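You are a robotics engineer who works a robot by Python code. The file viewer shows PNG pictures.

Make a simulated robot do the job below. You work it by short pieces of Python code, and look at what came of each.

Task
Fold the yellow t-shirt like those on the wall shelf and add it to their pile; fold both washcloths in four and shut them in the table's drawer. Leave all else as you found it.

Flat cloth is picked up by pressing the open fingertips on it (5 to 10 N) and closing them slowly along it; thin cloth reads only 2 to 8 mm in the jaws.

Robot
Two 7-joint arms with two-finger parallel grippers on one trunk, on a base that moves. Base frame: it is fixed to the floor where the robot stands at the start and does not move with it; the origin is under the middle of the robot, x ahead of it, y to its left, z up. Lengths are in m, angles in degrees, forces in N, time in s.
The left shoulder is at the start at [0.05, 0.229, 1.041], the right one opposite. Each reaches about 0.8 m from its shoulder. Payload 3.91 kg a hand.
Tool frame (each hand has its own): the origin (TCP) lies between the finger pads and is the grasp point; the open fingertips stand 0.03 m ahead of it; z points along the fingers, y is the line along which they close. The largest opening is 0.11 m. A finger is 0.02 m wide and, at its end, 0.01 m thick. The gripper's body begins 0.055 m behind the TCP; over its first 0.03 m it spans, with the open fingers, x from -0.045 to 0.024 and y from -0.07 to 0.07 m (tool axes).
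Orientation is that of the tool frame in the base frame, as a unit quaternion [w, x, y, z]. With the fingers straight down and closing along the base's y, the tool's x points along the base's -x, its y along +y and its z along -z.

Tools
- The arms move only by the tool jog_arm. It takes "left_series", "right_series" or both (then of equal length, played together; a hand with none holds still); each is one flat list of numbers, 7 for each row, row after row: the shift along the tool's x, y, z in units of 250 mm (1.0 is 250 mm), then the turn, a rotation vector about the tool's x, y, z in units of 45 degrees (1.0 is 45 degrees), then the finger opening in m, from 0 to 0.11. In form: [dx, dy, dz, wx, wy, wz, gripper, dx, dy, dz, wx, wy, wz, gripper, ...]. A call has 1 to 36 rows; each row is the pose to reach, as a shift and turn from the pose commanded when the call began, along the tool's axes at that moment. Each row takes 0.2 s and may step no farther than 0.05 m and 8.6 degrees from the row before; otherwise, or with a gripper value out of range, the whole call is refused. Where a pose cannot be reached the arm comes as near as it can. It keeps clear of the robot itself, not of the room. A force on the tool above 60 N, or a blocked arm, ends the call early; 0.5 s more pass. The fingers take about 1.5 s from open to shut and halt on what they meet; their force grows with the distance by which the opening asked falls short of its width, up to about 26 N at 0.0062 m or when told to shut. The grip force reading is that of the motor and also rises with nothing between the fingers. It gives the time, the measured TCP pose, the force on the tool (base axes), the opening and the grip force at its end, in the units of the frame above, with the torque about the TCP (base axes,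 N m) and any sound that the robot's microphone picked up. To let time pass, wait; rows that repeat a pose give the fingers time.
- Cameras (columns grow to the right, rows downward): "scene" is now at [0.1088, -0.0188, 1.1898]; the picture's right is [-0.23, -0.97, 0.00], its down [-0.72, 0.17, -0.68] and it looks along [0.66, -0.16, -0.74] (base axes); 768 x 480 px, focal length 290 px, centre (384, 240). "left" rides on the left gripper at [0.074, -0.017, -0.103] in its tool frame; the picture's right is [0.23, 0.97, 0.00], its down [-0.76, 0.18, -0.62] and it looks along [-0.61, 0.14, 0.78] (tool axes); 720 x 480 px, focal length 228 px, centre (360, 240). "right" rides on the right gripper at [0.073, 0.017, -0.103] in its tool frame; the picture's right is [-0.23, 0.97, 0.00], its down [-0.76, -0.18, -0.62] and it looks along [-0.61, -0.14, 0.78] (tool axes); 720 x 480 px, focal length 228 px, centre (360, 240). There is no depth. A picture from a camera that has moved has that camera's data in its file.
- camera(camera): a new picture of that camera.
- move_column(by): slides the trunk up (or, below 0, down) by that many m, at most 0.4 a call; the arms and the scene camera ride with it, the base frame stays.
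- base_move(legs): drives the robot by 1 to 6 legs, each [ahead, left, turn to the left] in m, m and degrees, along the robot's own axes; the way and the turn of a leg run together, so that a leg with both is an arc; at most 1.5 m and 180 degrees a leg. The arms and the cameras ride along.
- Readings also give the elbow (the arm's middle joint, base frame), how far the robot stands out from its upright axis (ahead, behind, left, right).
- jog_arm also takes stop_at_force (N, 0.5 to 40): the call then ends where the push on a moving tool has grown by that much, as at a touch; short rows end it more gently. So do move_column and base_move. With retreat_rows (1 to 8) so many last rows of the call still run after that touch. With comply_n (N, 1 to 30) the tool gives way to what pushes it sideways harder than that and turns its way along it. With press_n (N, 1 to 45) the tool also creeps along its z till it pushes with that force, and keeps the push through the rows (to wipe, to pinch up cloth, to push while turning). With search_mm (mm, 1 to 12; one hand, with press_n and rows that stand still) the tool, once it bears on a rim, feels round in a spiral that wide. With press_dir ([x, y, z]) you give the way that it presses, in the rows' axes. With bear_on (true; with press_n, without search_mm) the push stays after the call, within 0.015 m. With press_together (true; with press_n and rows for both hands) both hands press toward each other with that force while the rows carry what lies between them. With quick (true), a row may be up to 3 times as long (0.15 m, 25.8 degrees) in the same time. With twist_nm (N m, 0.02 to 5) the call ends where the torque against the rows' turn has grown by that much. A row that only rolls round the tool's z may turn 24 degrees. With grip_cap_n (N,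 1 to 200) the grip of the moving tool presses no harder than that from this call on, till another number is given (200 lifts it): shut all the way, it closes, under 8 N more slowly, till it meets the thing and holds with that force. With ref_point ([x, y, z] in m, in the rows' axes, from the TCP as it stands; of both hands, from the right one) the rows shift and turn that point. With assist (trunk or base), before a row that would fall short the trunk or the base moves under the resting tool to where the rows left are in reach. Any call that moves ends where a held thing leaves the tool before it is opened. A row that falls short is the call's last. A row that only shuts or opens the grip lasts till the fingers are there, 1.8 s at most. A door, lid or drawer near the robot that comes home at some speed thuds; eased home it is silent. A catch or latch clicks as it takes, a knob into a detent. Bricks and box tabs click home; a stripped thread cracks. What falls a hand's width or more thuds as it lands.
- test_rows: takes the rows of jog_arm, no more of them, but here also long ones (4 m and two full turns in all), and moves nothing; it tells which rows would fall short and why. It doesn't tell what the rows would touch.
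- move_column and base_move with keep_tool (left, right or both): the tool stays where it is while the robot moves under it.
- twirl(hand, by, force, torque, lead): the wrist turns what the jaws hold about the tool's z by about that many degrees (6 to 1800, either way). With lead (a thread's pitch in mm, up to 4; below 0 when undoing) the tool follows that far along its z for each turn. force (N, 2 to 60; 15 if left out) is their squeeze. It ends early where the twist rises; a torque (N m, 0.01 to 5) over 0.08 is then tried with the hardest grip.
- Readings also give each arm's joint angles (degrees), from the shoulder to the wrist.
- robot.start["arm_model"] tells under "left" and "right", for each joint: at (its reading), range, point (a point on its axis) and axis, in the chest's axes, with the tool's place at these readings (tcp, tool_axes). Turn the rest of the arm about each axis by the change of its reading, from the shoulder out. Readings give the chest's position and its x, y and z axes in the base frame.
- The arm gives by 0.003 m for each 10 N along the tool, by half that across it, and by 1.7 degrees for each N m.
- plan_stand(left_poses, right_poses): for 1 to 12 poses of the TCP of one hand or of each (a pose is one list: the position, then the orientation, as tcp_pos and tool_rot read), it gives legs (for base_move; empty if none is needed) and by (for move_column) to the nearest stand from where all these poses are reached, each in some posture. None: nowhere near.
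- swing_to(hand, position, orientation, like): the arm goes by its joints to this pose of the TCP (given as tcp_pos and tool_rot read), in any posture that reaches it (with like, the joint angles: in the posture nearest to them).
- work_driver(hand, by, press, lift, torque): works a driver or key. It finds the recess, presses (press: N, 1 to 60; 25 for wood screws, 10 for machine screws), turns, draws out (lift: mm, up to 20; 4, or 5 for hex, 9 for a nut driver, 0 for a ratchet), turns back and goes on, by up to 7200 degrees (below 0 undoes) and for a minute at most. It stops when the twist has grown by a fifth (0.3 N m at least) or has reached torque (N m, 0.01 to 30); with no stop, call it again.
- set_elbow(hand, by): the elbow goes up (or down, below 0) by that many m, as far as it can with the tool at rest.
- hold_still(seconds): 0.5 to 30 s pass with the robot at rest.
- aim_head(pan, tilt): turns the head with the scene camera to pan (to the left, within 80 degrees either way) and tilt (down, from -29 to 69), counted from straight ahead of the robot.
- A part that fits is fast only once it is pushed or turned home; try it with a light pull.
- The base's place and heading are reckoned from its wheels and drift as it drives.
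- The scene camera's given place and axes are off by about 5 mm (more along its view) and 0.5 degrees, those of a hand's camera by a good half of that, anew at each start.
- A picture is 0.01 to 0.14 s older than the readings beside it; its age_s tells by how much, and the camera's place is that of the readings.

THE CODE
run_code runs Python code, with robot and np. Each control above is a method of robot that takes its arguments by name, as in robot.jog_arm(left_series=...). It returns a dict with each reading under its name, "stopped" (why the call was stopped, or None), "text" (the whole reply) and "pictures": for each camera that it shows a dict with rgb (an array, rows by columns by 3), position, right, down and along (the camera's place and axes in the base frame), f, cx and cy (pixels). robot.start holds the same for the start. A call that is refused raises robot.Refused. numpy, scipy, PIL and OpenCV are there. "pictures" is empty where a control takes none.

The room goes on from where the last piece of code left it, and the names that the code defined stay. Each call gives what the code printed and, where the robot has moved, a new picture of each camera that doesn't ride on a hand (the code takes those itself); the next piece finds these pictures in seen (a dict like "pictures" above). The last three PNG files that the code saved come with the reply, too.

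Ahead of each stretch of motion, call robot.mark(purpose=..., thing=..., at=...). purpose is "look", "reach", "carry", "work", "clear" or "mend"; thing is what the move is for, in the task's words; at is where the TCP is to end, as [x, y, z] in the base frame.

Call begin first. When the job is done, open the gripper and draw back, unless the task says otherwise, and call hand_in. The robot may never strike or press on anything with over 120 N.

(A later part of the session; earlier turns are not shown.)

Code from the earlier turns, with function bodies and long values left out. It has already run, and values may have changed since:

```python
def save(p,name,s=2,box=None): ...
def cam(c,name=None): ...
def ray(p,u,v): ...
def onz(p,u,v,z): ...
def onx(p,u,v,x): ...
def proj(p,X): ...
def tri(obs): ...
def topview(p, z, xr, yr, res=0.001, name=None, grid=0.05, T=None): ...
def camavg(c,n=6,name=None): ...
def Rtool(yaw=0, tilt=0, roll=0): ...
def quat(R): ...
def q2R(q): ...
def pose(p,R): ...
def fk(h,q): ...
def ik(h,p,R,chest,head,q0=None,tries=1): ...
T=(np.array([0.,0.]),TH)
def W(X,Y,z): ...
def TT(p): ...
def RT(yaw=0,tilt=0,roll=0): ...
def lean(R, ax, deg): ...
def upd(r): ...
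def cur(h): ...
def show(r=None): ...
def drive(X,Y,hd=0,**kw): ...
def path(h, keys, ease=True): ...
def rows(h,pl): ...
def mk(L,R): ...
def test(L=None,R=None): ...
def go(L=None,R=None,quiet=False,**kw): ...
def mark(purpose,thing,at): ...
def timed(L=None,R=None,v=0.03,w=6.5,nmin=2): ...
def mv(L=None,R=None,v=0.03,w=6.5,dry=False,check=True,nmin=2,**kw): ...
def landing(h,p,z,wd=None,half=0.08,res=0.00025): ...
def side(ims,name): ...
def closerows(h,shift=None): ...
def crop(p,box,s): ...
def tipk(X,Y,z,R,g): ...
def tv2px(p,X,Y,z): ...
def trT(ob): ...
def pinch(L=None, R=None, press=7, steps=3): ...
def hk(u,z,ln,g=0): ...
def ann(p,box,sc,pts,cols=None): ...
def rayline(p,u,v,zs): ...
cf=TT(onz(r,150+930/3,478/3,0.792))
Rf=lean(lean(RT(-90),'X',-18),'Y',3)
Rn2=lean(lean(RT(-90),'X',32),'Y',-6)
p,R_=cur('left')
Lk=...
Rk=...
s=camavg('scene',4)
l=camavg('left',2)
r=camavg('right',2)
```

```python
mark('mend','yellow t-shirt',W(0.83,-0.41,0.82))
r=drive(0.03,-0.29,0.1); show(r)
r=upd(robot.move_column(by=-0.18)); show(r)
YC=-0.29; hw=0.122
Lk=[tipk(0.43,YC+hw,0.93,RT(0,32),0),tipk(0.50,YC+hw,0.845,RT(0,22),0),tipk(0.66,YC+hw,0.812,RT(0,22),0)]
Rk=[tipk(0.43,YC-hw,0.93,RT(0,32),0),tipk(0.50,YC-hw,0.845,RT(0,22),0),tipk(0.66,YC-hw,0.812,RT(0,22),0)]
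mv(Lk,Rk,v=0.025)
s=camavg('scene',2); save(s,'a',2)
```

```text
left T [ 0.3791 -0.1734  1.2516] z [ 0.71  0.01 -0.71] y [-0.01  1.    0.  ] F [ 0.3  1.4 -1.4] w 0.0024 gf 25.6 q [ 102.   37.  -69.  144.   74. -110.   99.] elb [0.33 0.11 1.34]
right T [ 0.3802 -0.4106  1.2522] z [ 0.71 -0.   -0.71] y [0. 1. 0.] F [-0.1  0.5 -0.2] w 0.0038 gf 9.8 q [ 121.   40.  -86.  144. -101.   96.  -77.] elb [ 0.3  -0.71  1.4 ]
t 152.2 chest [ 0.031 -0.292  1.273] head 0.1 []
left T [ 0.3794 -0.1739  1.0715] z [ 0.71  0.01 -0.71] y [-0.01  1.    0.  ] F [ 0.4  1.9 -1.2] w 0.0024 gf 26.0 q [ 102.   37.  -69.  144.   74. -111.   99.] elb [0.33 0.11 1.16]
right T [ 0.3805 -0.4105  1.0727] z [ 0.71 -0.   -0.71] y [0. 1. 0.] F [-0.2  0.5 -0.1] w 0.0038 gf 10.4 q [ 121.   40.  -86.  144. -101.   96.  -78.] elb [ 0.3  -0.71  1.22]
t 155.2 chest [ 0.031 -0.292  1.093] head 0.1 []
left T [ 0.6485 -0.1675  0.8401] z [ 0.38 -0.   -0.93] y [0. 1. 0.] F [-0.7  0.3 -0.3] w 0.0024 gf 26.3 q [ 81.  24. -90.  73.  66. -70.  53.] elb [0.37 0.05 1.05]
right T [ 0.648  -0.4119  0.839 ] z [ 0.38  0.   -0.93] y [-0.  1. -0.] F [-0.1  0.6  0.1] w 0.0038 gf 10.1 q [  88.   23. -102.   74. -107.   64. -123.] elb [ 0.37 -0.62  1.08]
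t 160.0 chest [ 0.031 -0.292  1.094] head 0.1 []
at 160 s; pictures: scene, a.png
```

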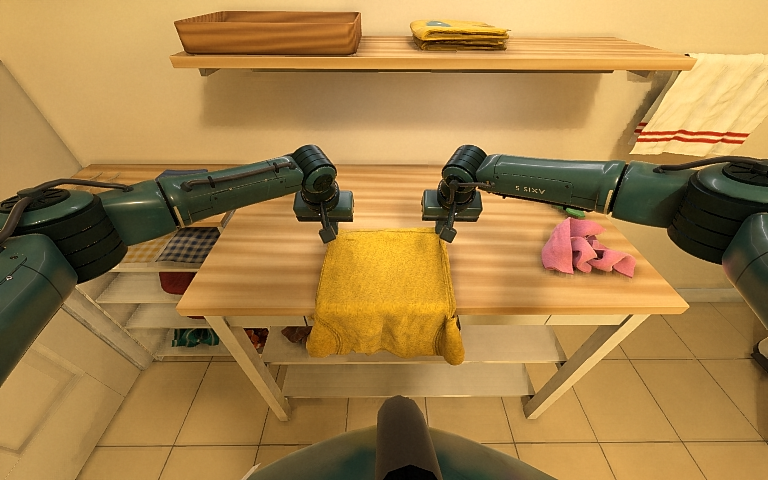

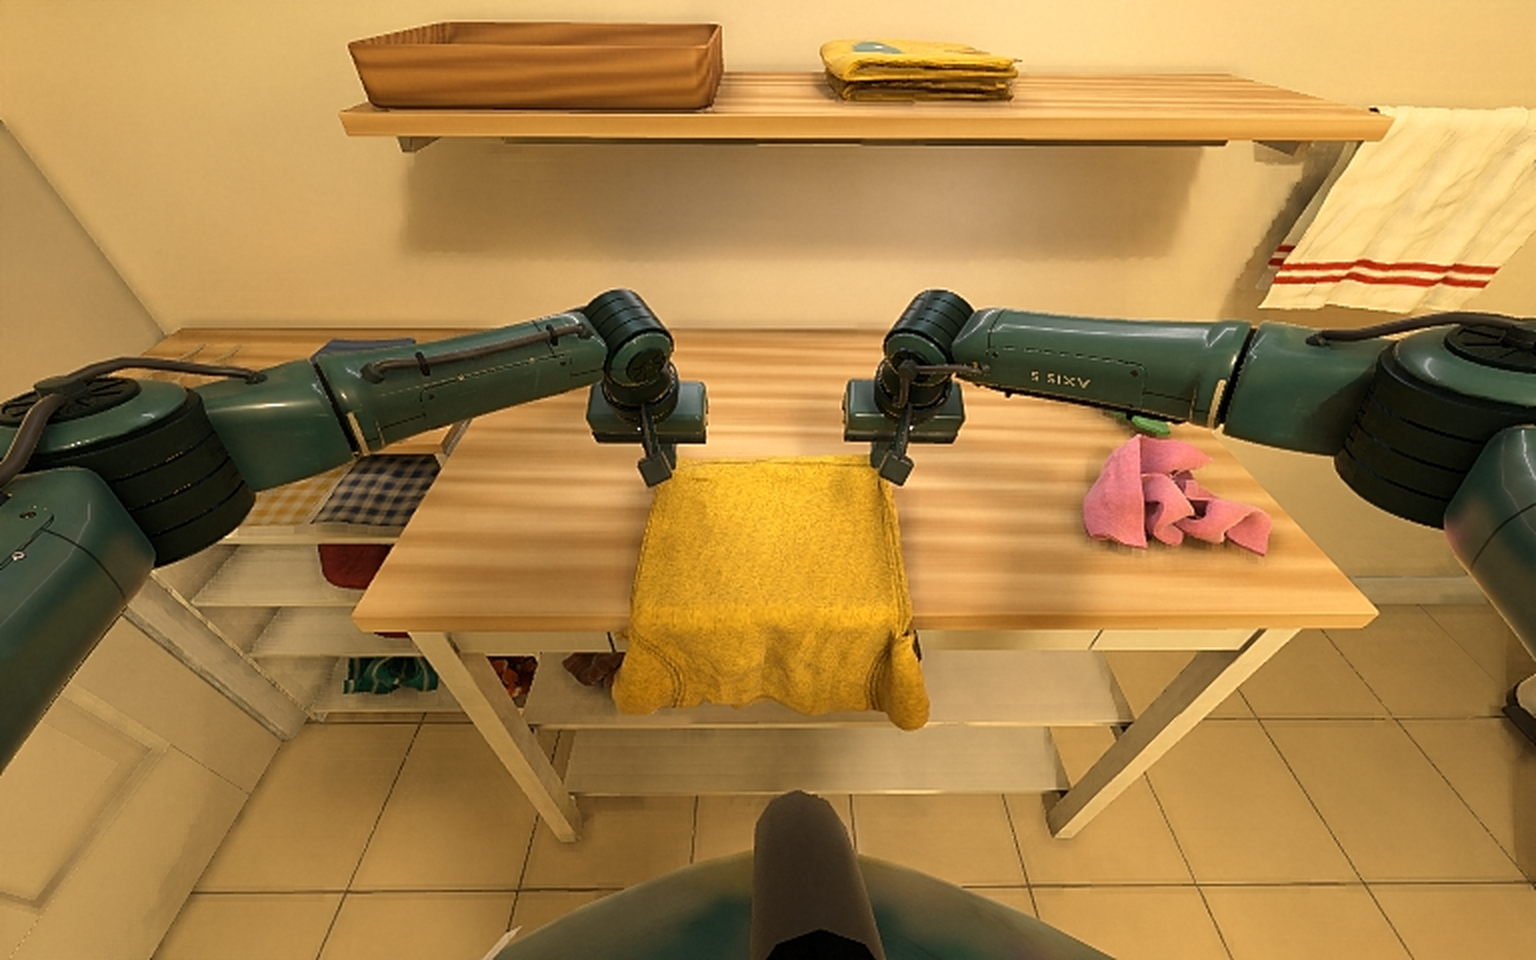

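```python
r=drive(0.205,-0.29,0.1); show(r)
s=camavg('scene',3); topview(s,0.783,(0.40,0.92),(-0.60,0.02),0.0005,'a',0.05,T)
l=camavg('left',2); r=camavg('right',2); side([crop(l,(0,0,720,330),1.1),crop(r,(0,0,720,330),1.1)],'b')
```

```text
left T [ 0.8175 -0.1612  0.8403] z [ 0.38  0.   -0.93] y [-0.  1. -0.] F [-0.1  0.2 -0.7] w 0.0024 gf 25.9 q [ 81.  24. -90.  73.  66. -70.  53.] elb [0.54 0.05 1.05]
right T [ 0.8178 -0.4053  0.8392] z [ 0.38  0.   -0.93] y [-0.  1. -0.] F [-0.2  0.5  0. ] w 0.0038 gf 9.7 q [  88.   23. -102.   74. -107.   64. -123.] elb [ 0.55 -0.62  1.08]
t 162.7 chest [ 0.201 -0.289  1.094] head 0.4 []
at 163 s; pictures: scene, a.png, b.png
```

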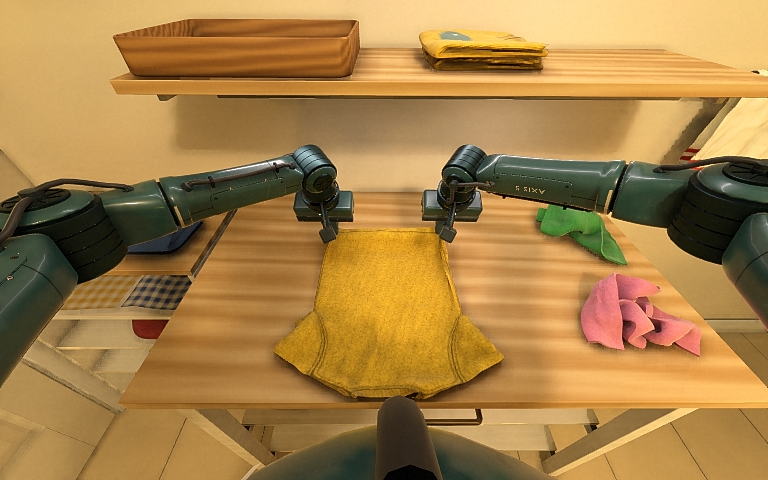

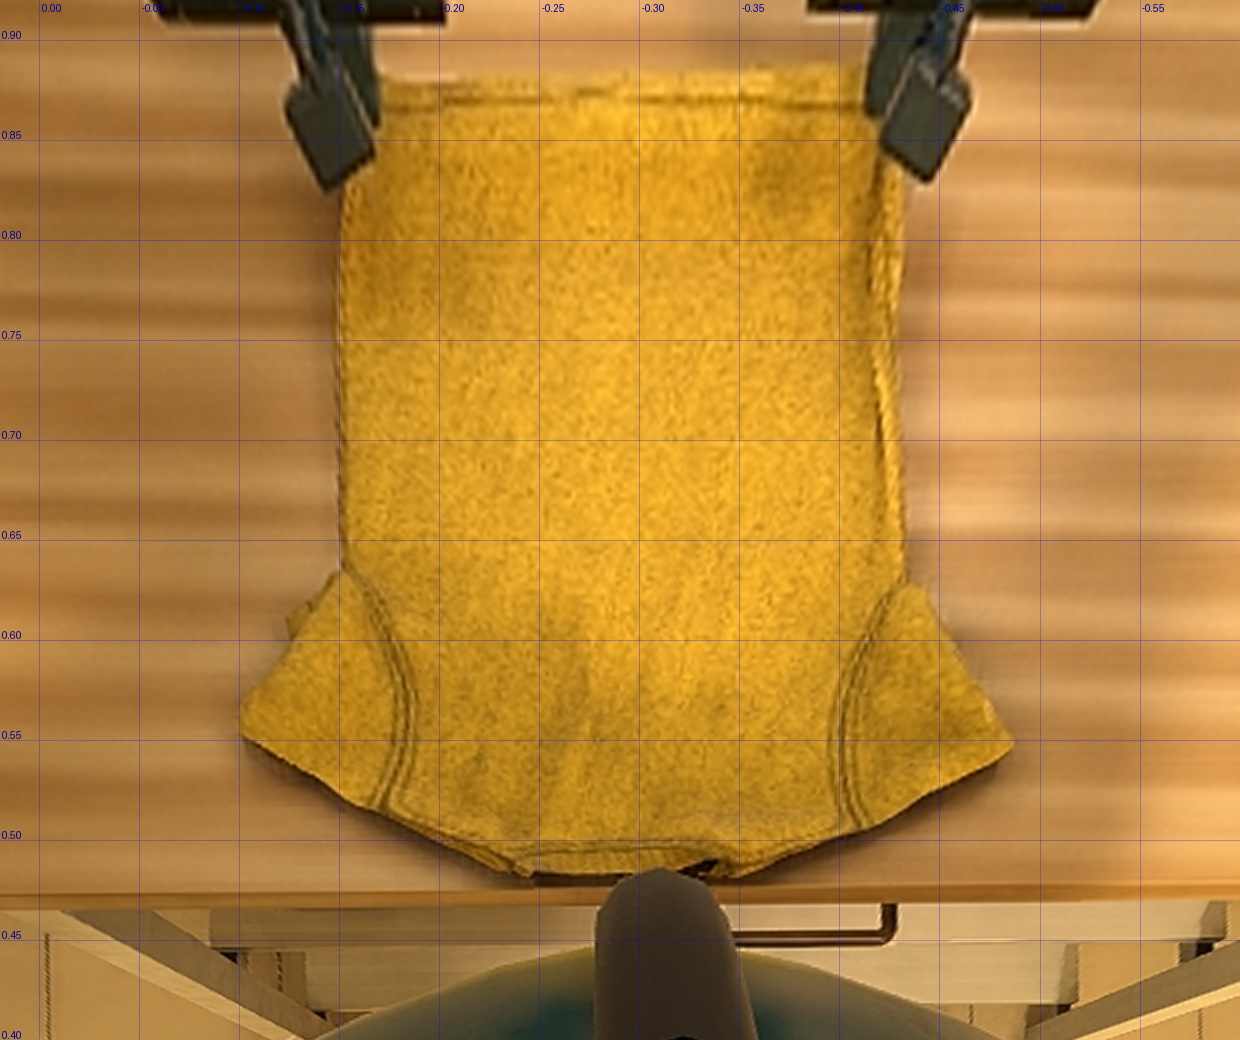

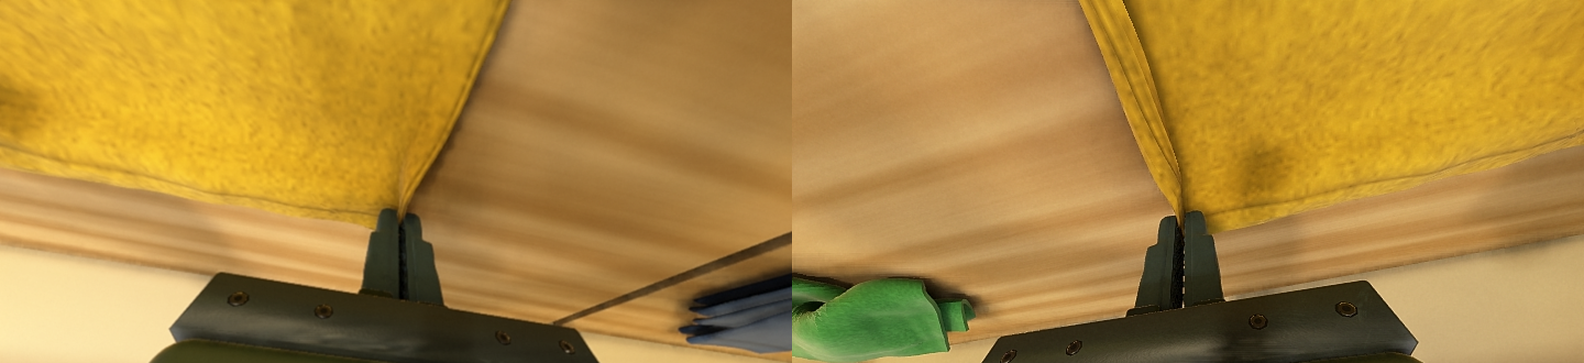

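```python
for X,Y in((0.555,-0.455),(0.555,-0.42),(0.555,-0.39)):
    print(Y,end=' '); mv([tipk(0.70,-0.17,0.86,RT(0,10),0.035),tipk(X,Y,0.80,RT(0,0),0.035)],None,dry=True)
save(s,'a',5,(265,290,515,410))
```

```text
-0.455 ok 16 rows
-0.42 ok 15 rows
-0.39 ok 14 rows
at 163 s; pictures: scene, a.png
```

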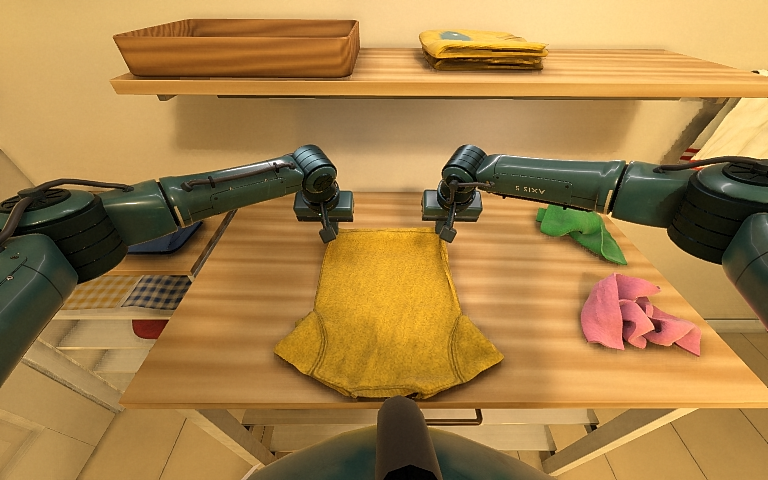

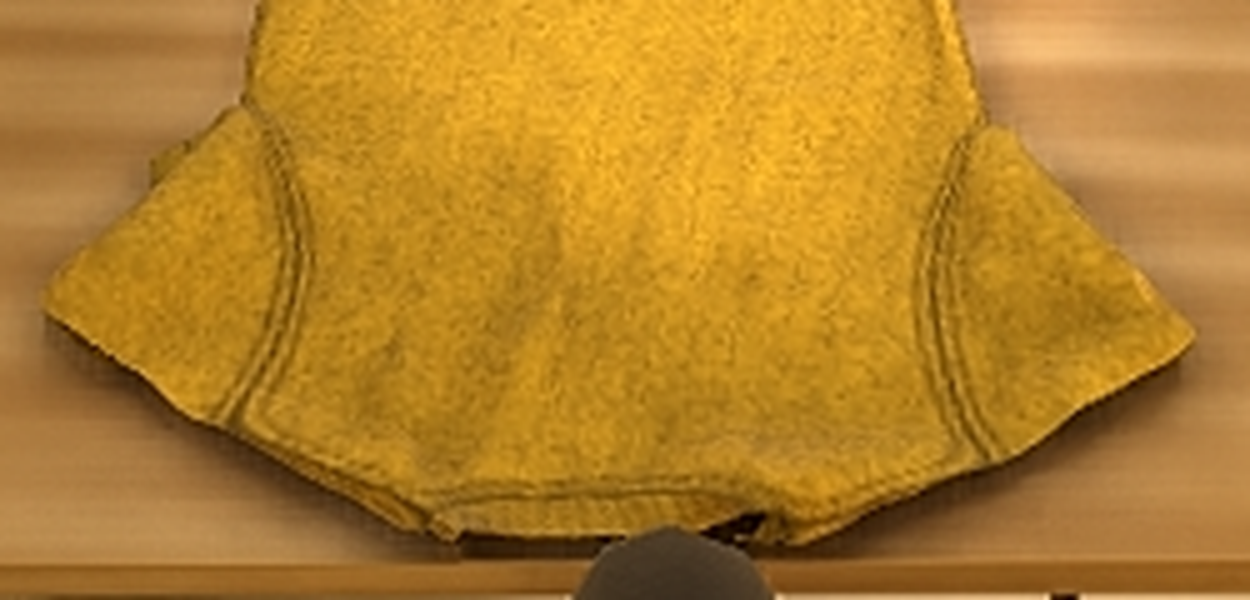

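```python
Lk=[tipk(0.840,-0.160,0.792,RT(0,22),0.0)]
Rk=[tipk(0.840,-0.405,0.793,RT(0,22),0.0)]
mv(Lk,Rk,v=0.01)
Lk=[tipk(0.840,-0.158,0.793,RT(0,22),0.022),tipk(0.815,-0.165,0.84,RT(0,20),0.03),tipk(0.62,-0.33,0.85,RT(0,6),0.035),tipk(0.558,-0.452,0.805,RT(0,0),0.035)]
mark('reach','yellow t-shirt',Lk[-1][0])
mv(Lk,None,v=[0.01,0.02,0.035,0.025],nmin=3)
l=camavg('left',3); side([crop(l,(150,0,620,300),2),landing('left',l,0.786)],'a')
```

```text
left T [ 0.8291 -0.1605  0.82  ] z [ 0.37  0.   -0.93] y [-0.  1.  0.] F [-0.3  0.2 -0.2] w 0.0024 gf 26.2 q [ 79.  22. -90.  68.  65. -68.  51.] elb [0.54 0.04 1.04]
right T [ 0.8295 -0.4047  0.8203] z [ 0.37  0.   -0.93] y [-0.  1. -0.] F [-0.1  0.5  0.2] w 0.0038 gf 10.7 q [  86.   21. -102.   68. -107.   62. -126.] elb [ 0.55 -0.61  1.07]
t 163.9 chest [ 0.201 -0.289  1.094] head 0.4 []
left T [ 0.5568 -0.4501  0.8341] z [-0. -0. -1.] y [ 0.  1. -0.] F [-0.4 -0.6 -0.2] w 0.036 gf 0.1 q [ 78. -14. -91.  77.  78. -90.  90.] elb [ 0.54 -0.15  1.03]
right T [ 0.8294 -0.4047  0.8204] z [ 0.37  0.   -0.93] y [-0.  1. -0.] F [-0.1  0.2  0. ] w 0.0038 gf 10.9 q [  86.   21. -102.   69. -107.   62. -125.] elb [ 0.55 -0.61  1.07]
t 168.4 chest [ 0.201 -0.289  1.093] head 0.4 []
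at 168 s; pictures: scene, a.png
```

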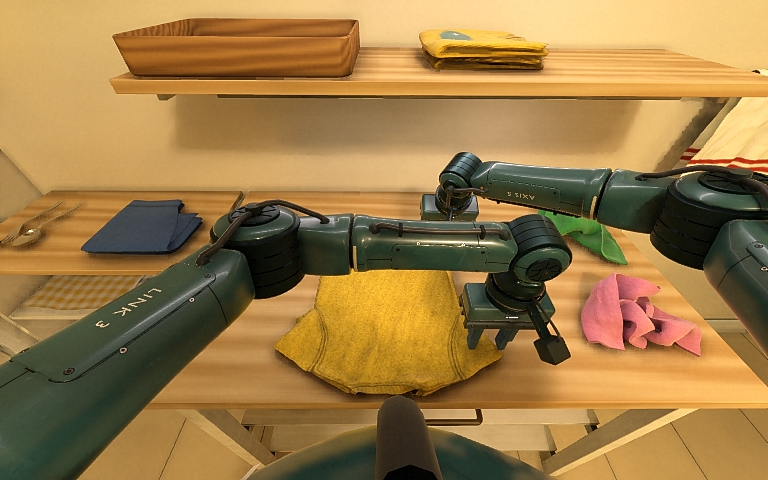

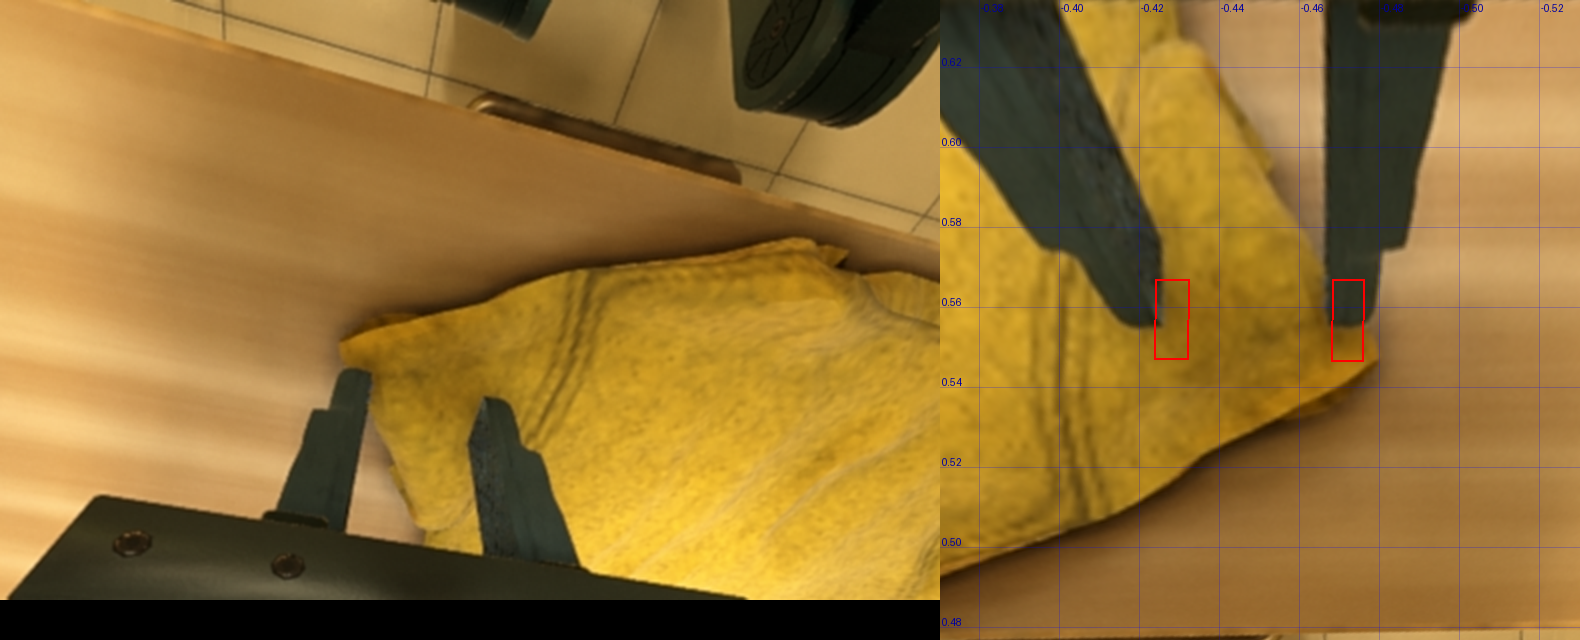

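```python
pinch((W(0.548,-0.451,0.818),RT(0,0),[0,0.015,0]),None,press=6)
y0=TT(cur('left')[0])[1]; print(y0)
R0=RT(0,0); R1=RT(0,22)
Lk=[tipk(0.548,y0+0.015,0.812,lean(R0,'X',-8),0),tipk(0.547,-0.375,0.836,lean(R0,'X',-20),0),tipk(0.546,-0.335,0.824,lean(R0,'X',-33),0),tipk(0.545,-0.316,0.801,lean(R0,'X',-42),0)]
Rk=[tipk(0.840,-0.394,0.808,R1,0),tipk(0.840,-0.365,0.820,lean(R1,'X',-3),0),tipk(0.840,-0.338,0.810,lean(R1,'X',-7),0),tipk(0.840,-0.326,0.794,lean(R1,'X',-10),0)]
mark('work','yellow t-shirt',Lk[-1][0])
mv(Lk,Rk,v=0.016)
s=camavg('scene',3); topview(s,0.783,(0.40,0.92),(-0.60,0.02),0.0005,'a',0.05,T)
l=camavg('left',2); r=camavg('right',2); side([crop(l,(100,0,620,330),1.5),crop(r,(100,0,620,330),1.5)],'b')
```

```text
left T [ 0.5488 -0.4518  0.8141] z [ 0. -0. -1.] y [-0.  1. -0.] F [-0.5  0.4  5.7] w 0.0338 gf 0.2 q [ 76. -14. -92.  78.  76. -88.  91.] elb [ 0.54 -0.15  1.02]
right T [ 0.8291 -0.4047  0.8202] z [ 0.37 -0.   -0.93] y [-0.  1. -0.] F [0.  0.1 0.1] w 0.0038 gf 9.9 q [  86.   21. -102.   69. -107.   62. -125.] elb [ 0.55 -0.61  1.07]
t 169.9 chest [ 0.201 -0.289  1.093] head 0.4 []
left T [ 0.5484 -0.4376  0.8138] z [ 0. -0. -1.] y [ 0.01  1.   -0.  ] F [ 0.  -1.3  6.2] w 0.0053 gf 26.1 q [ 75. -11. -92.  81.  76. -88.  92.] elb [ 0.54 -0.14  1.02]
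right T [ 0.8292 -0.4048  0.8206] z [ 0.38  0.   -0.93] y [-0.  1. -0.] F [-0.2  0.   0.3] w 0.0038 gf 9.9 q [  86.   21. -102.   69. -107.   62. -125.] elb [ 0.55 -0.61  1.07]
t 171.7 chest [ 0.201 -0.289  1.093] head 0.4 []
-0.4375579406446307
left T [ 0.5439 -0.2958  0.8215] z [ 0.   -0.66 -0.75] y [-0.    0.75 -0.66] F [ 0.7 -0.9 -2.1] w 0.0048 gf 25.9 q [ 57.  39. -80. 120.  72. -52.  75.] elb [0.46 0.12 0.96]
right T [ 0.8289 -0.3208  0.8213] z [ 0.37 -0.16 -0.91] y [ 0.    0.99 -0.17] F [-0.4  0.1  0.3] w 0.0038 gf 10.0 q [  86.    2. -105.   54. -108.   71. -123.] elb [ 0.56 -0.51  1.07]
t 175.7 chest [ 0.201 -0.289  1.094] head 0.4 []
at 176 s; pictures: scene, a.png, b.png
```

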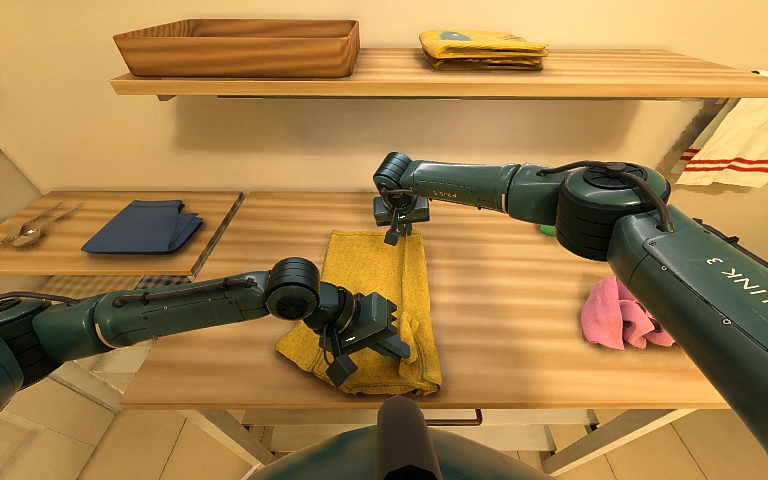

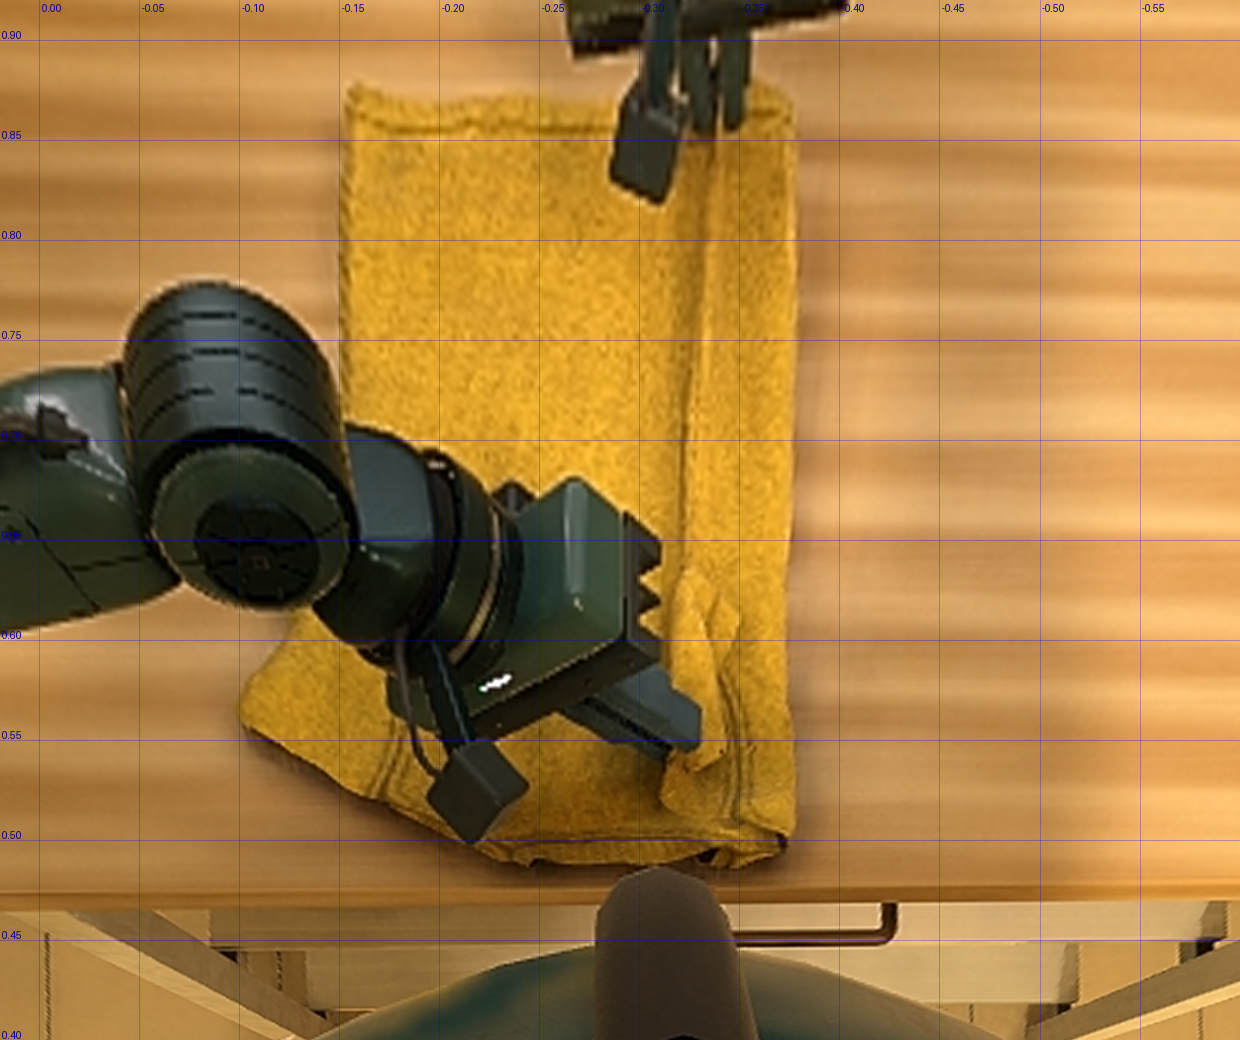

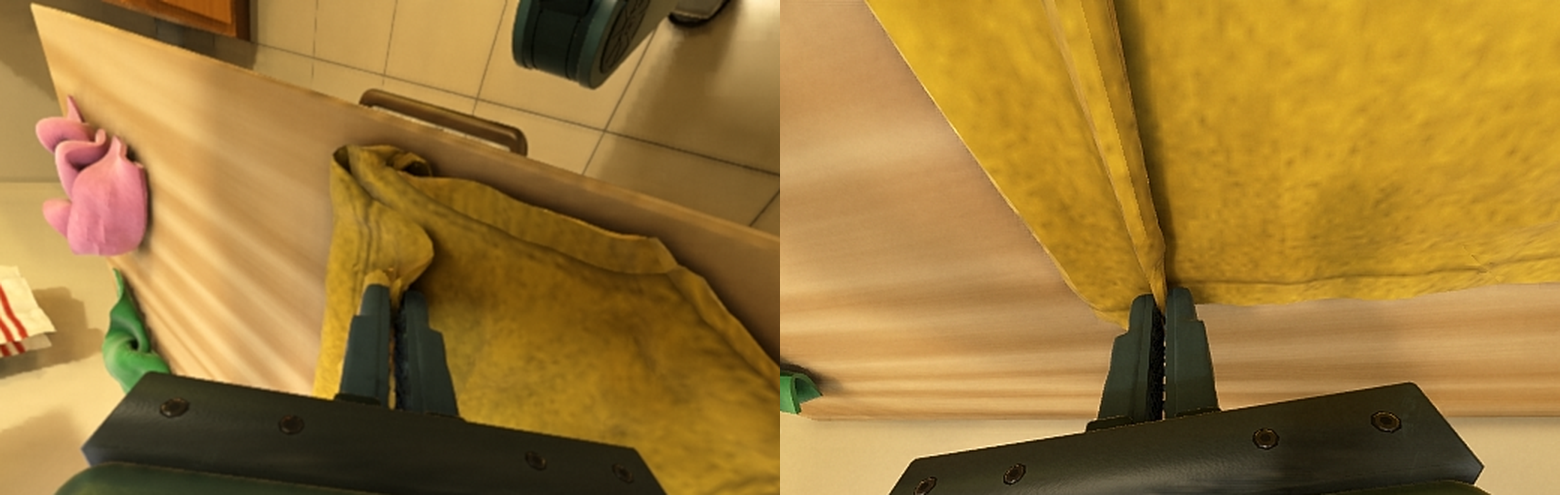

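```python
Lk=[tipk(0.546,-0.313,0.799,lean(R0,'X',-30),0.02),tipk(0.550,-0.300,0.794,lean(R0,'X',-8),0.02),tipk(0.553,-0.255,0.793,R0,0.02),tipk(0.57,-0.225,0.84,RT(0,4),0.03),tipk(0.66,-0.15,0.86,RT(0,14),0.035)]
R2=lean(R1,'X',-10)
Rk=[tipk(0.840,-0.326,0.794,R2,0),tipk(0.840,-0.326,0.794,R2,0),tipk(0.840,-0.320,0.794,lean(R1,'X',-4),0.02),tipk(0.828,-0.305,0.825,R1,0.03),tipk(0.74,-0.34,0.86,RT(0,14),0.035)]
mark('clear','yellow t-shirt',Lk[-1][0])
mv(Lk,Rk,v=[0.014,0.014,0.014,0.02,0.03],nmin=3)
s=camavg('scene',4); topview(s,0.783,(0.40,0.92),(-0.60,0.02),0.0005,'a',0.05,T)
l=camavg('left',2); r=camavg('right',2); side([crop(l,(100,0,620,330),1.5),crop(r,(100,0,620,330),1.5)],'b')
```

```text
left T [ 0.6527 -0.1495  0.8889] z [ 0.24 -0.   -0.97] y [ 0.  1. -0.] F [-0.4  0.1 -0.2] w 0.0348 gf 0.1 q [ 82.  41. -85. 113.  72. -88.  72.] elb [0.49 0.13 1.06]
right T [ 0.7326 -0.3401  0.8891] z [ 0.25 -0.   -0.97] y [ 0.  1. -0.] F [0.1 0.3 0.1] w 0.0358 gf 0.1 q [  94.   20.  -99.   87. -100.   78. -111.] elb [ 0.55 -0.61  1.11]
t 179.7 chest [ 0.201 -0.289  1.094] head 0.4 []
at 180 s; pictures: scene, a.png, b.png
```

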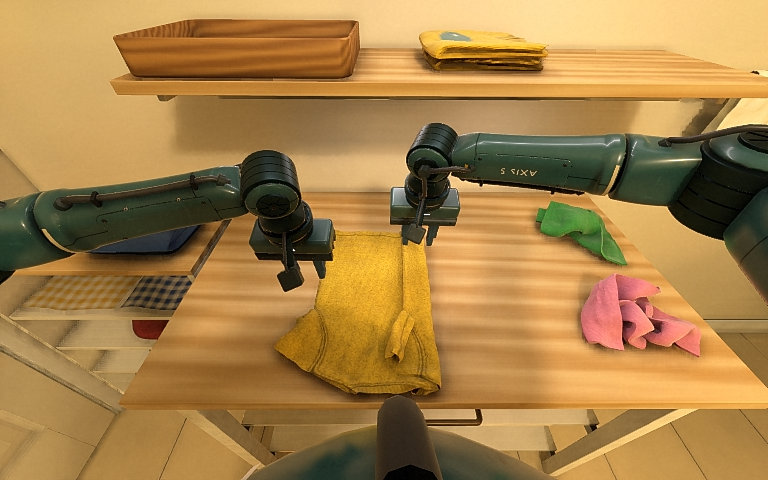

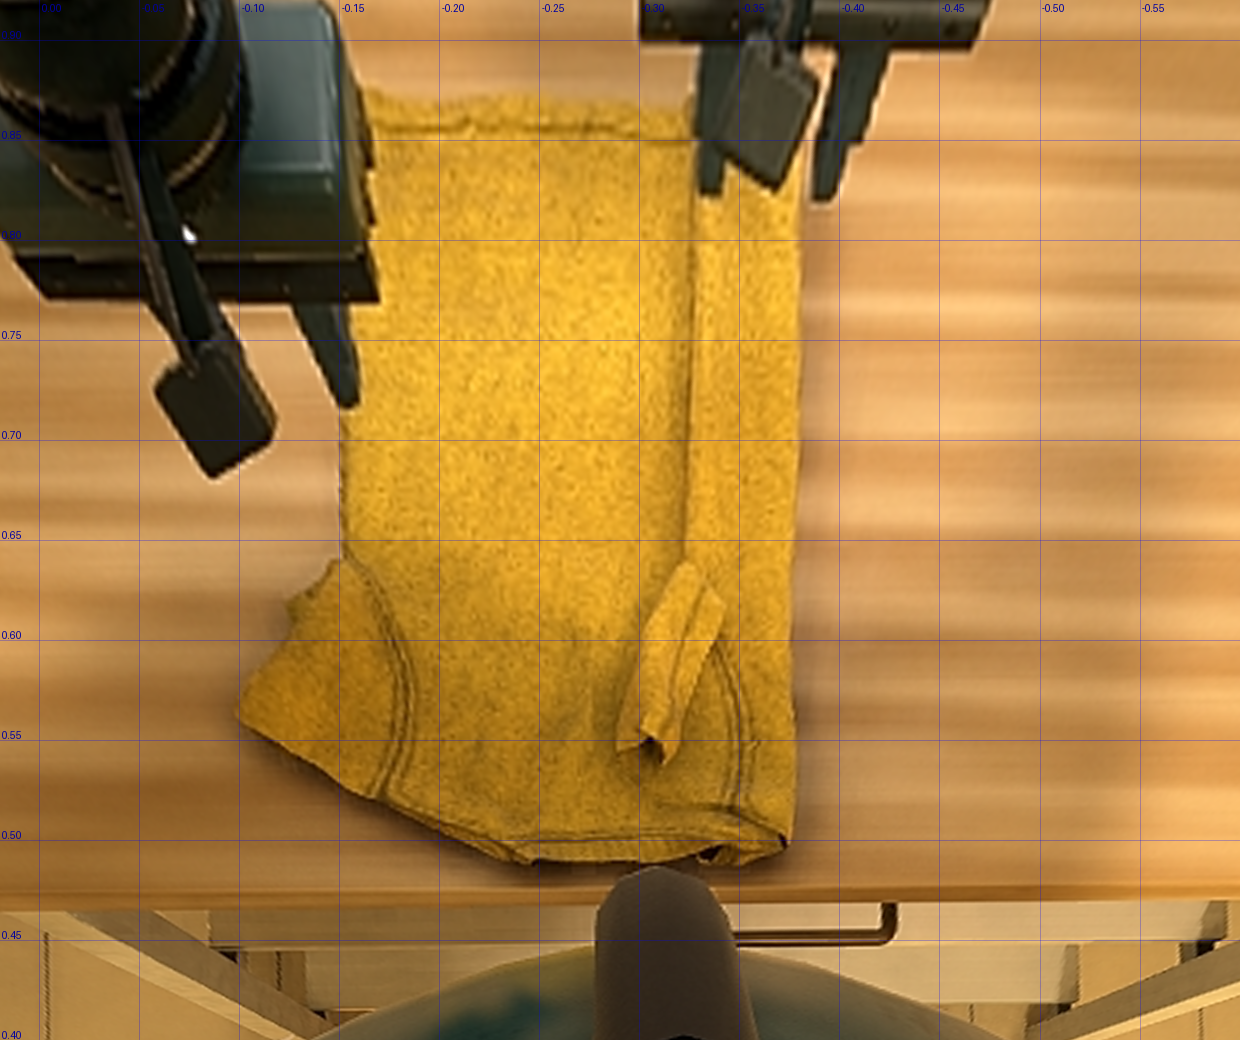

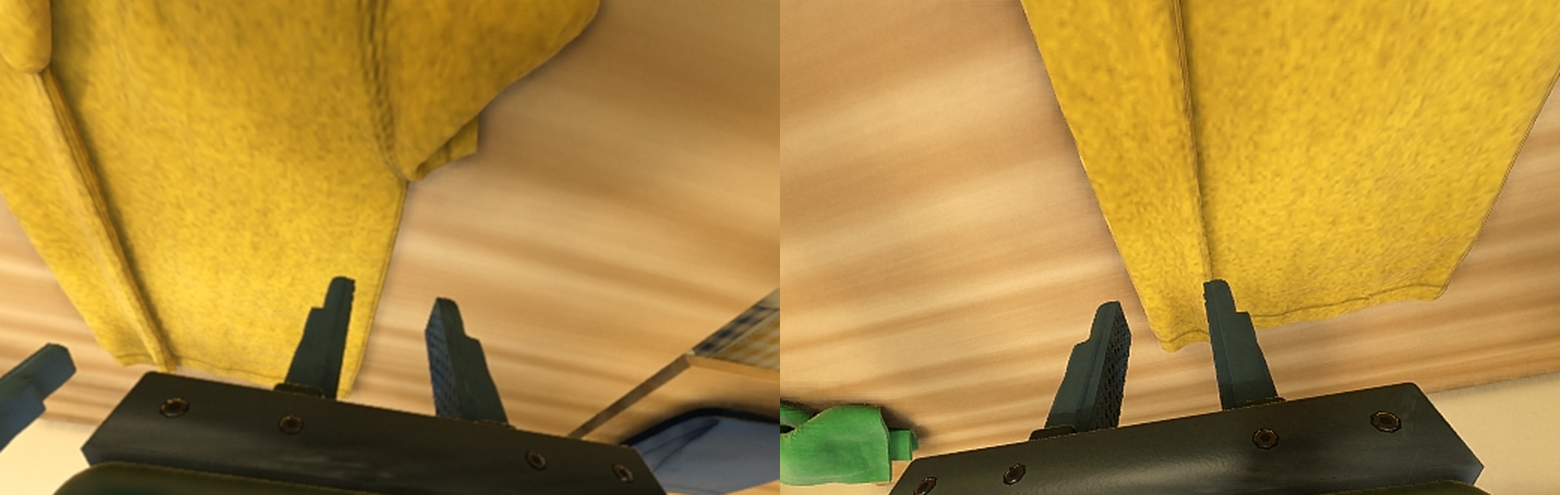

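```python
ch=TT(onz(l,100+345/1.5,397/1.5,0.785)); print('left hem corner',ch,TT(onz(r,100+(1440-780)/1.5,298/1.5,0.785)))
Rs=lean(RT(-20),'X',3); dv=np.array([np.sin(np.radians(20)),np.cos(np.radians(20))])
c0=np.array([0.570,-0.326])
Rk=[tipk(0.60,-0.33,0.835,RT(-12,5),0.018),tipk(c0[0],c0[1],0.80,Rs,0.016)]
Lk=[tipk(0.78,-0.16,0.835,RT(0,20),0.033),tipk(0.842,-0.168,0.803,RT(0,22),0.033)]
mark('work','yellow t-shirt',Rk[-1][0])
mv(Lk,Rk,v=[0.03,0.02])
r=camavg('right',2); l=camavg('left',2)
side([landing('right',r,0.792),landing('left',l,0.783)],'a'); save(r,'b',1.5)
```

```text
left hem corner [ 0.8646 -0.1544  0.785 ] [ 0.8579 -0.1511  0.785 ]
left T [ 0.8307 -0.1681  0.8307] z [ 0.37  0.01 -0.93] y [-0.    1.    0.01] F [-0.8  0.9 -0.4] w 0.0348 gf 0.1 q [ 78.  21. -86.  68.  63. -71.  50.] elb [0.54 0.03 1.03]
right T [ 0.5702 -0.3281  0.8302] z [ 0.    0.05 -1.  ] y [0.34 0.94 0.05] F [0.1 0.1 0.2] w 0.0149 gf 0.1 q [ 86.  26. -99. 113. -98.  78. -72.] elb [ 0.54 -0.63  1.07]
t 182.3 chest [ 0.201 -0.289  1.094] head 0.4 []
at 182 s; pictures: scene, a.png, b.png
```

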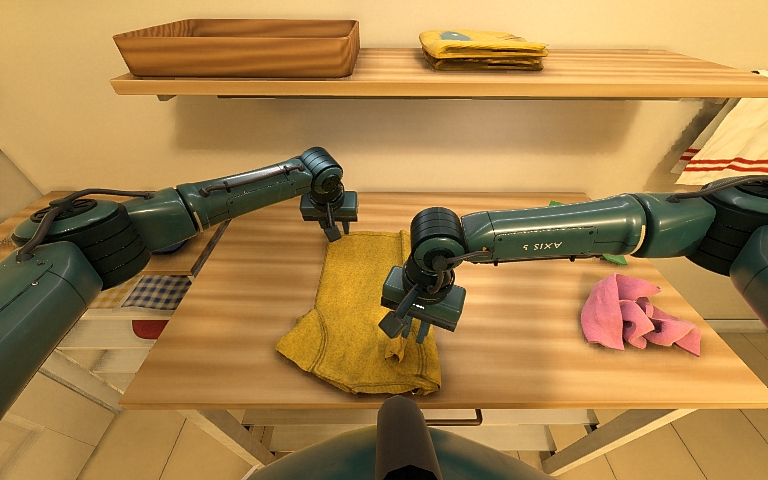

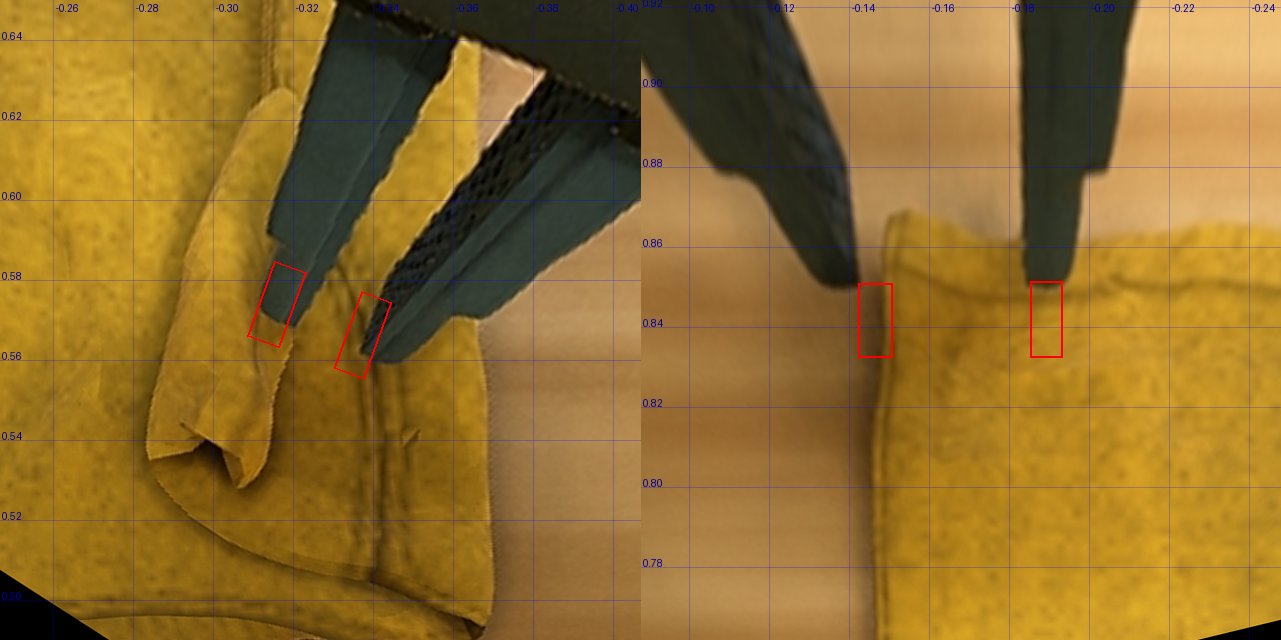

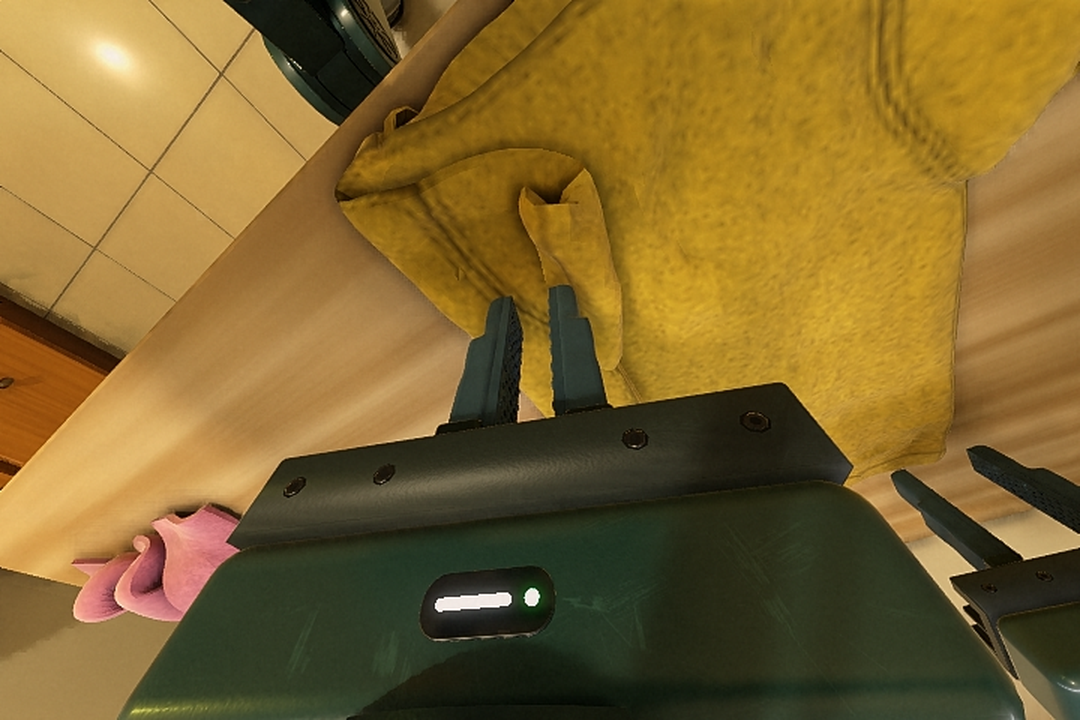

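```python
p=tipk(0.563,-0.323,0.787,Rs,0)[0]; ty=Rs[:,1]
ks=[(3,p,Rs,0.016),(3,None,None,0.016)]+[(1,p+ty*(g-0.016)/2,Rs,g) for g in (0.026,0.036,0.046,0.056,0.066,0.076,0.086)]
go(None,ks,press_n=4)
r=camavg('right',2); save(r,'b',1.5)
```

```text
left T [ 0.8306 -0.1682  0.8307] z [ 0.37  0.01 -0.93] y [-0.    1.    0.01] F [-0.9  1.1 -0.4] w 0.0348 gf 0.1 q [ 78.  21. -86.  68.  63. -71.  50.] elb [0.54 0.03 1.03]
right T [ 0.5748 -0.2918  0.8152] z [-0.    0.04 -1.  ] y [0.34 0.94 0.04] F [-0.9 -1.1  3.7] w 0.0859 gf 0.1 q [  84.   19. -100.  106.  -99.   78.  -71.] elb [ 0.55 -0.6   1.06]
t 185.4 chest [ 0.201 -0.289  1.094] head 0.4 []
at 186 s; pictures: scene, b.png
```

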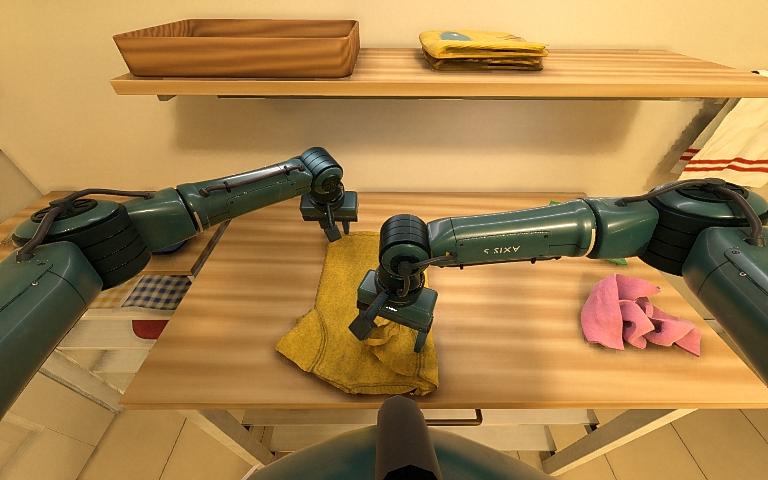

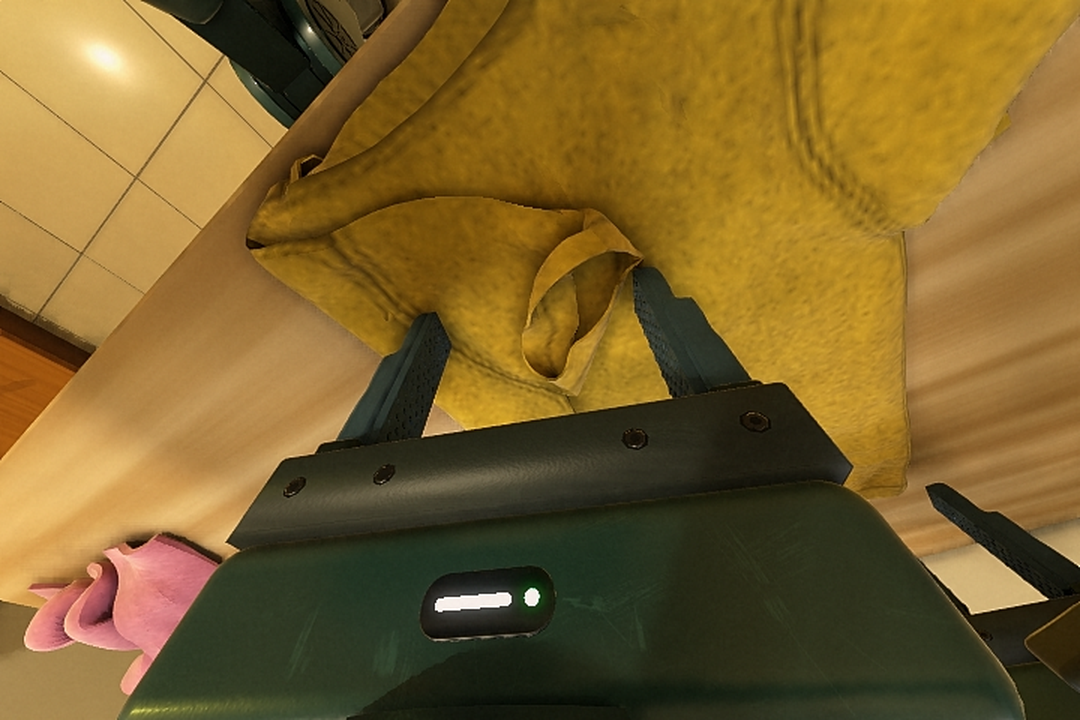

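```python
Rs2=lean(RT(-20),'X',4)
Rk=[tipk(0.573,-0.283,0.793,Rs2,0.086),tipk(0.592,-0.215,0.792,Rs2,0.086),tipk(0.58,-0.165,0.825,RT(-8),0.05),tipk(0.560,-0.126,0.806,RT(0),0.035)]
mark('reach','yellow t-shirt',Rk[-1][0])
mv(None,Rk,v=[0.01,0.016,0.02,0.018])
r=camavg('right',2); side([crop(r,(100,0,620,330),1.8),landing('right',r,0.786)],'a')
s=camavg('scene',3); topview(s,0.783,(0.40,0.92),(-0.50,0.02),0.0006,'b',0.05,T)
```

```text
left T [ 0.8308 -0.1684  0.8306] z [ 0.37  0.01 -0.93] y [-0.    1.    0.01] F [-0.9  1.1 -0.1] w 0.0348 gf 0.1 q [ 78.  21. -86.  68.  63. -71.  50.] elb [0.54 0.03 1.03]
right T [ 0.5611 -0.125   0.8368] z [-0.01  0.01 -1.  ] y [0.   1.   0.01] F [0.  0.1 0.1] w 0.0353 gf 0.0 q [ 84. -13. -97.  77. -94.  83. -89.] elb [ 0.55 -0.42  1.06]
t 188.9 chest [ 0.201 -0.289  1.094] head 0.4 []
at 189 s; pictures: scene, a.png, b.png
```

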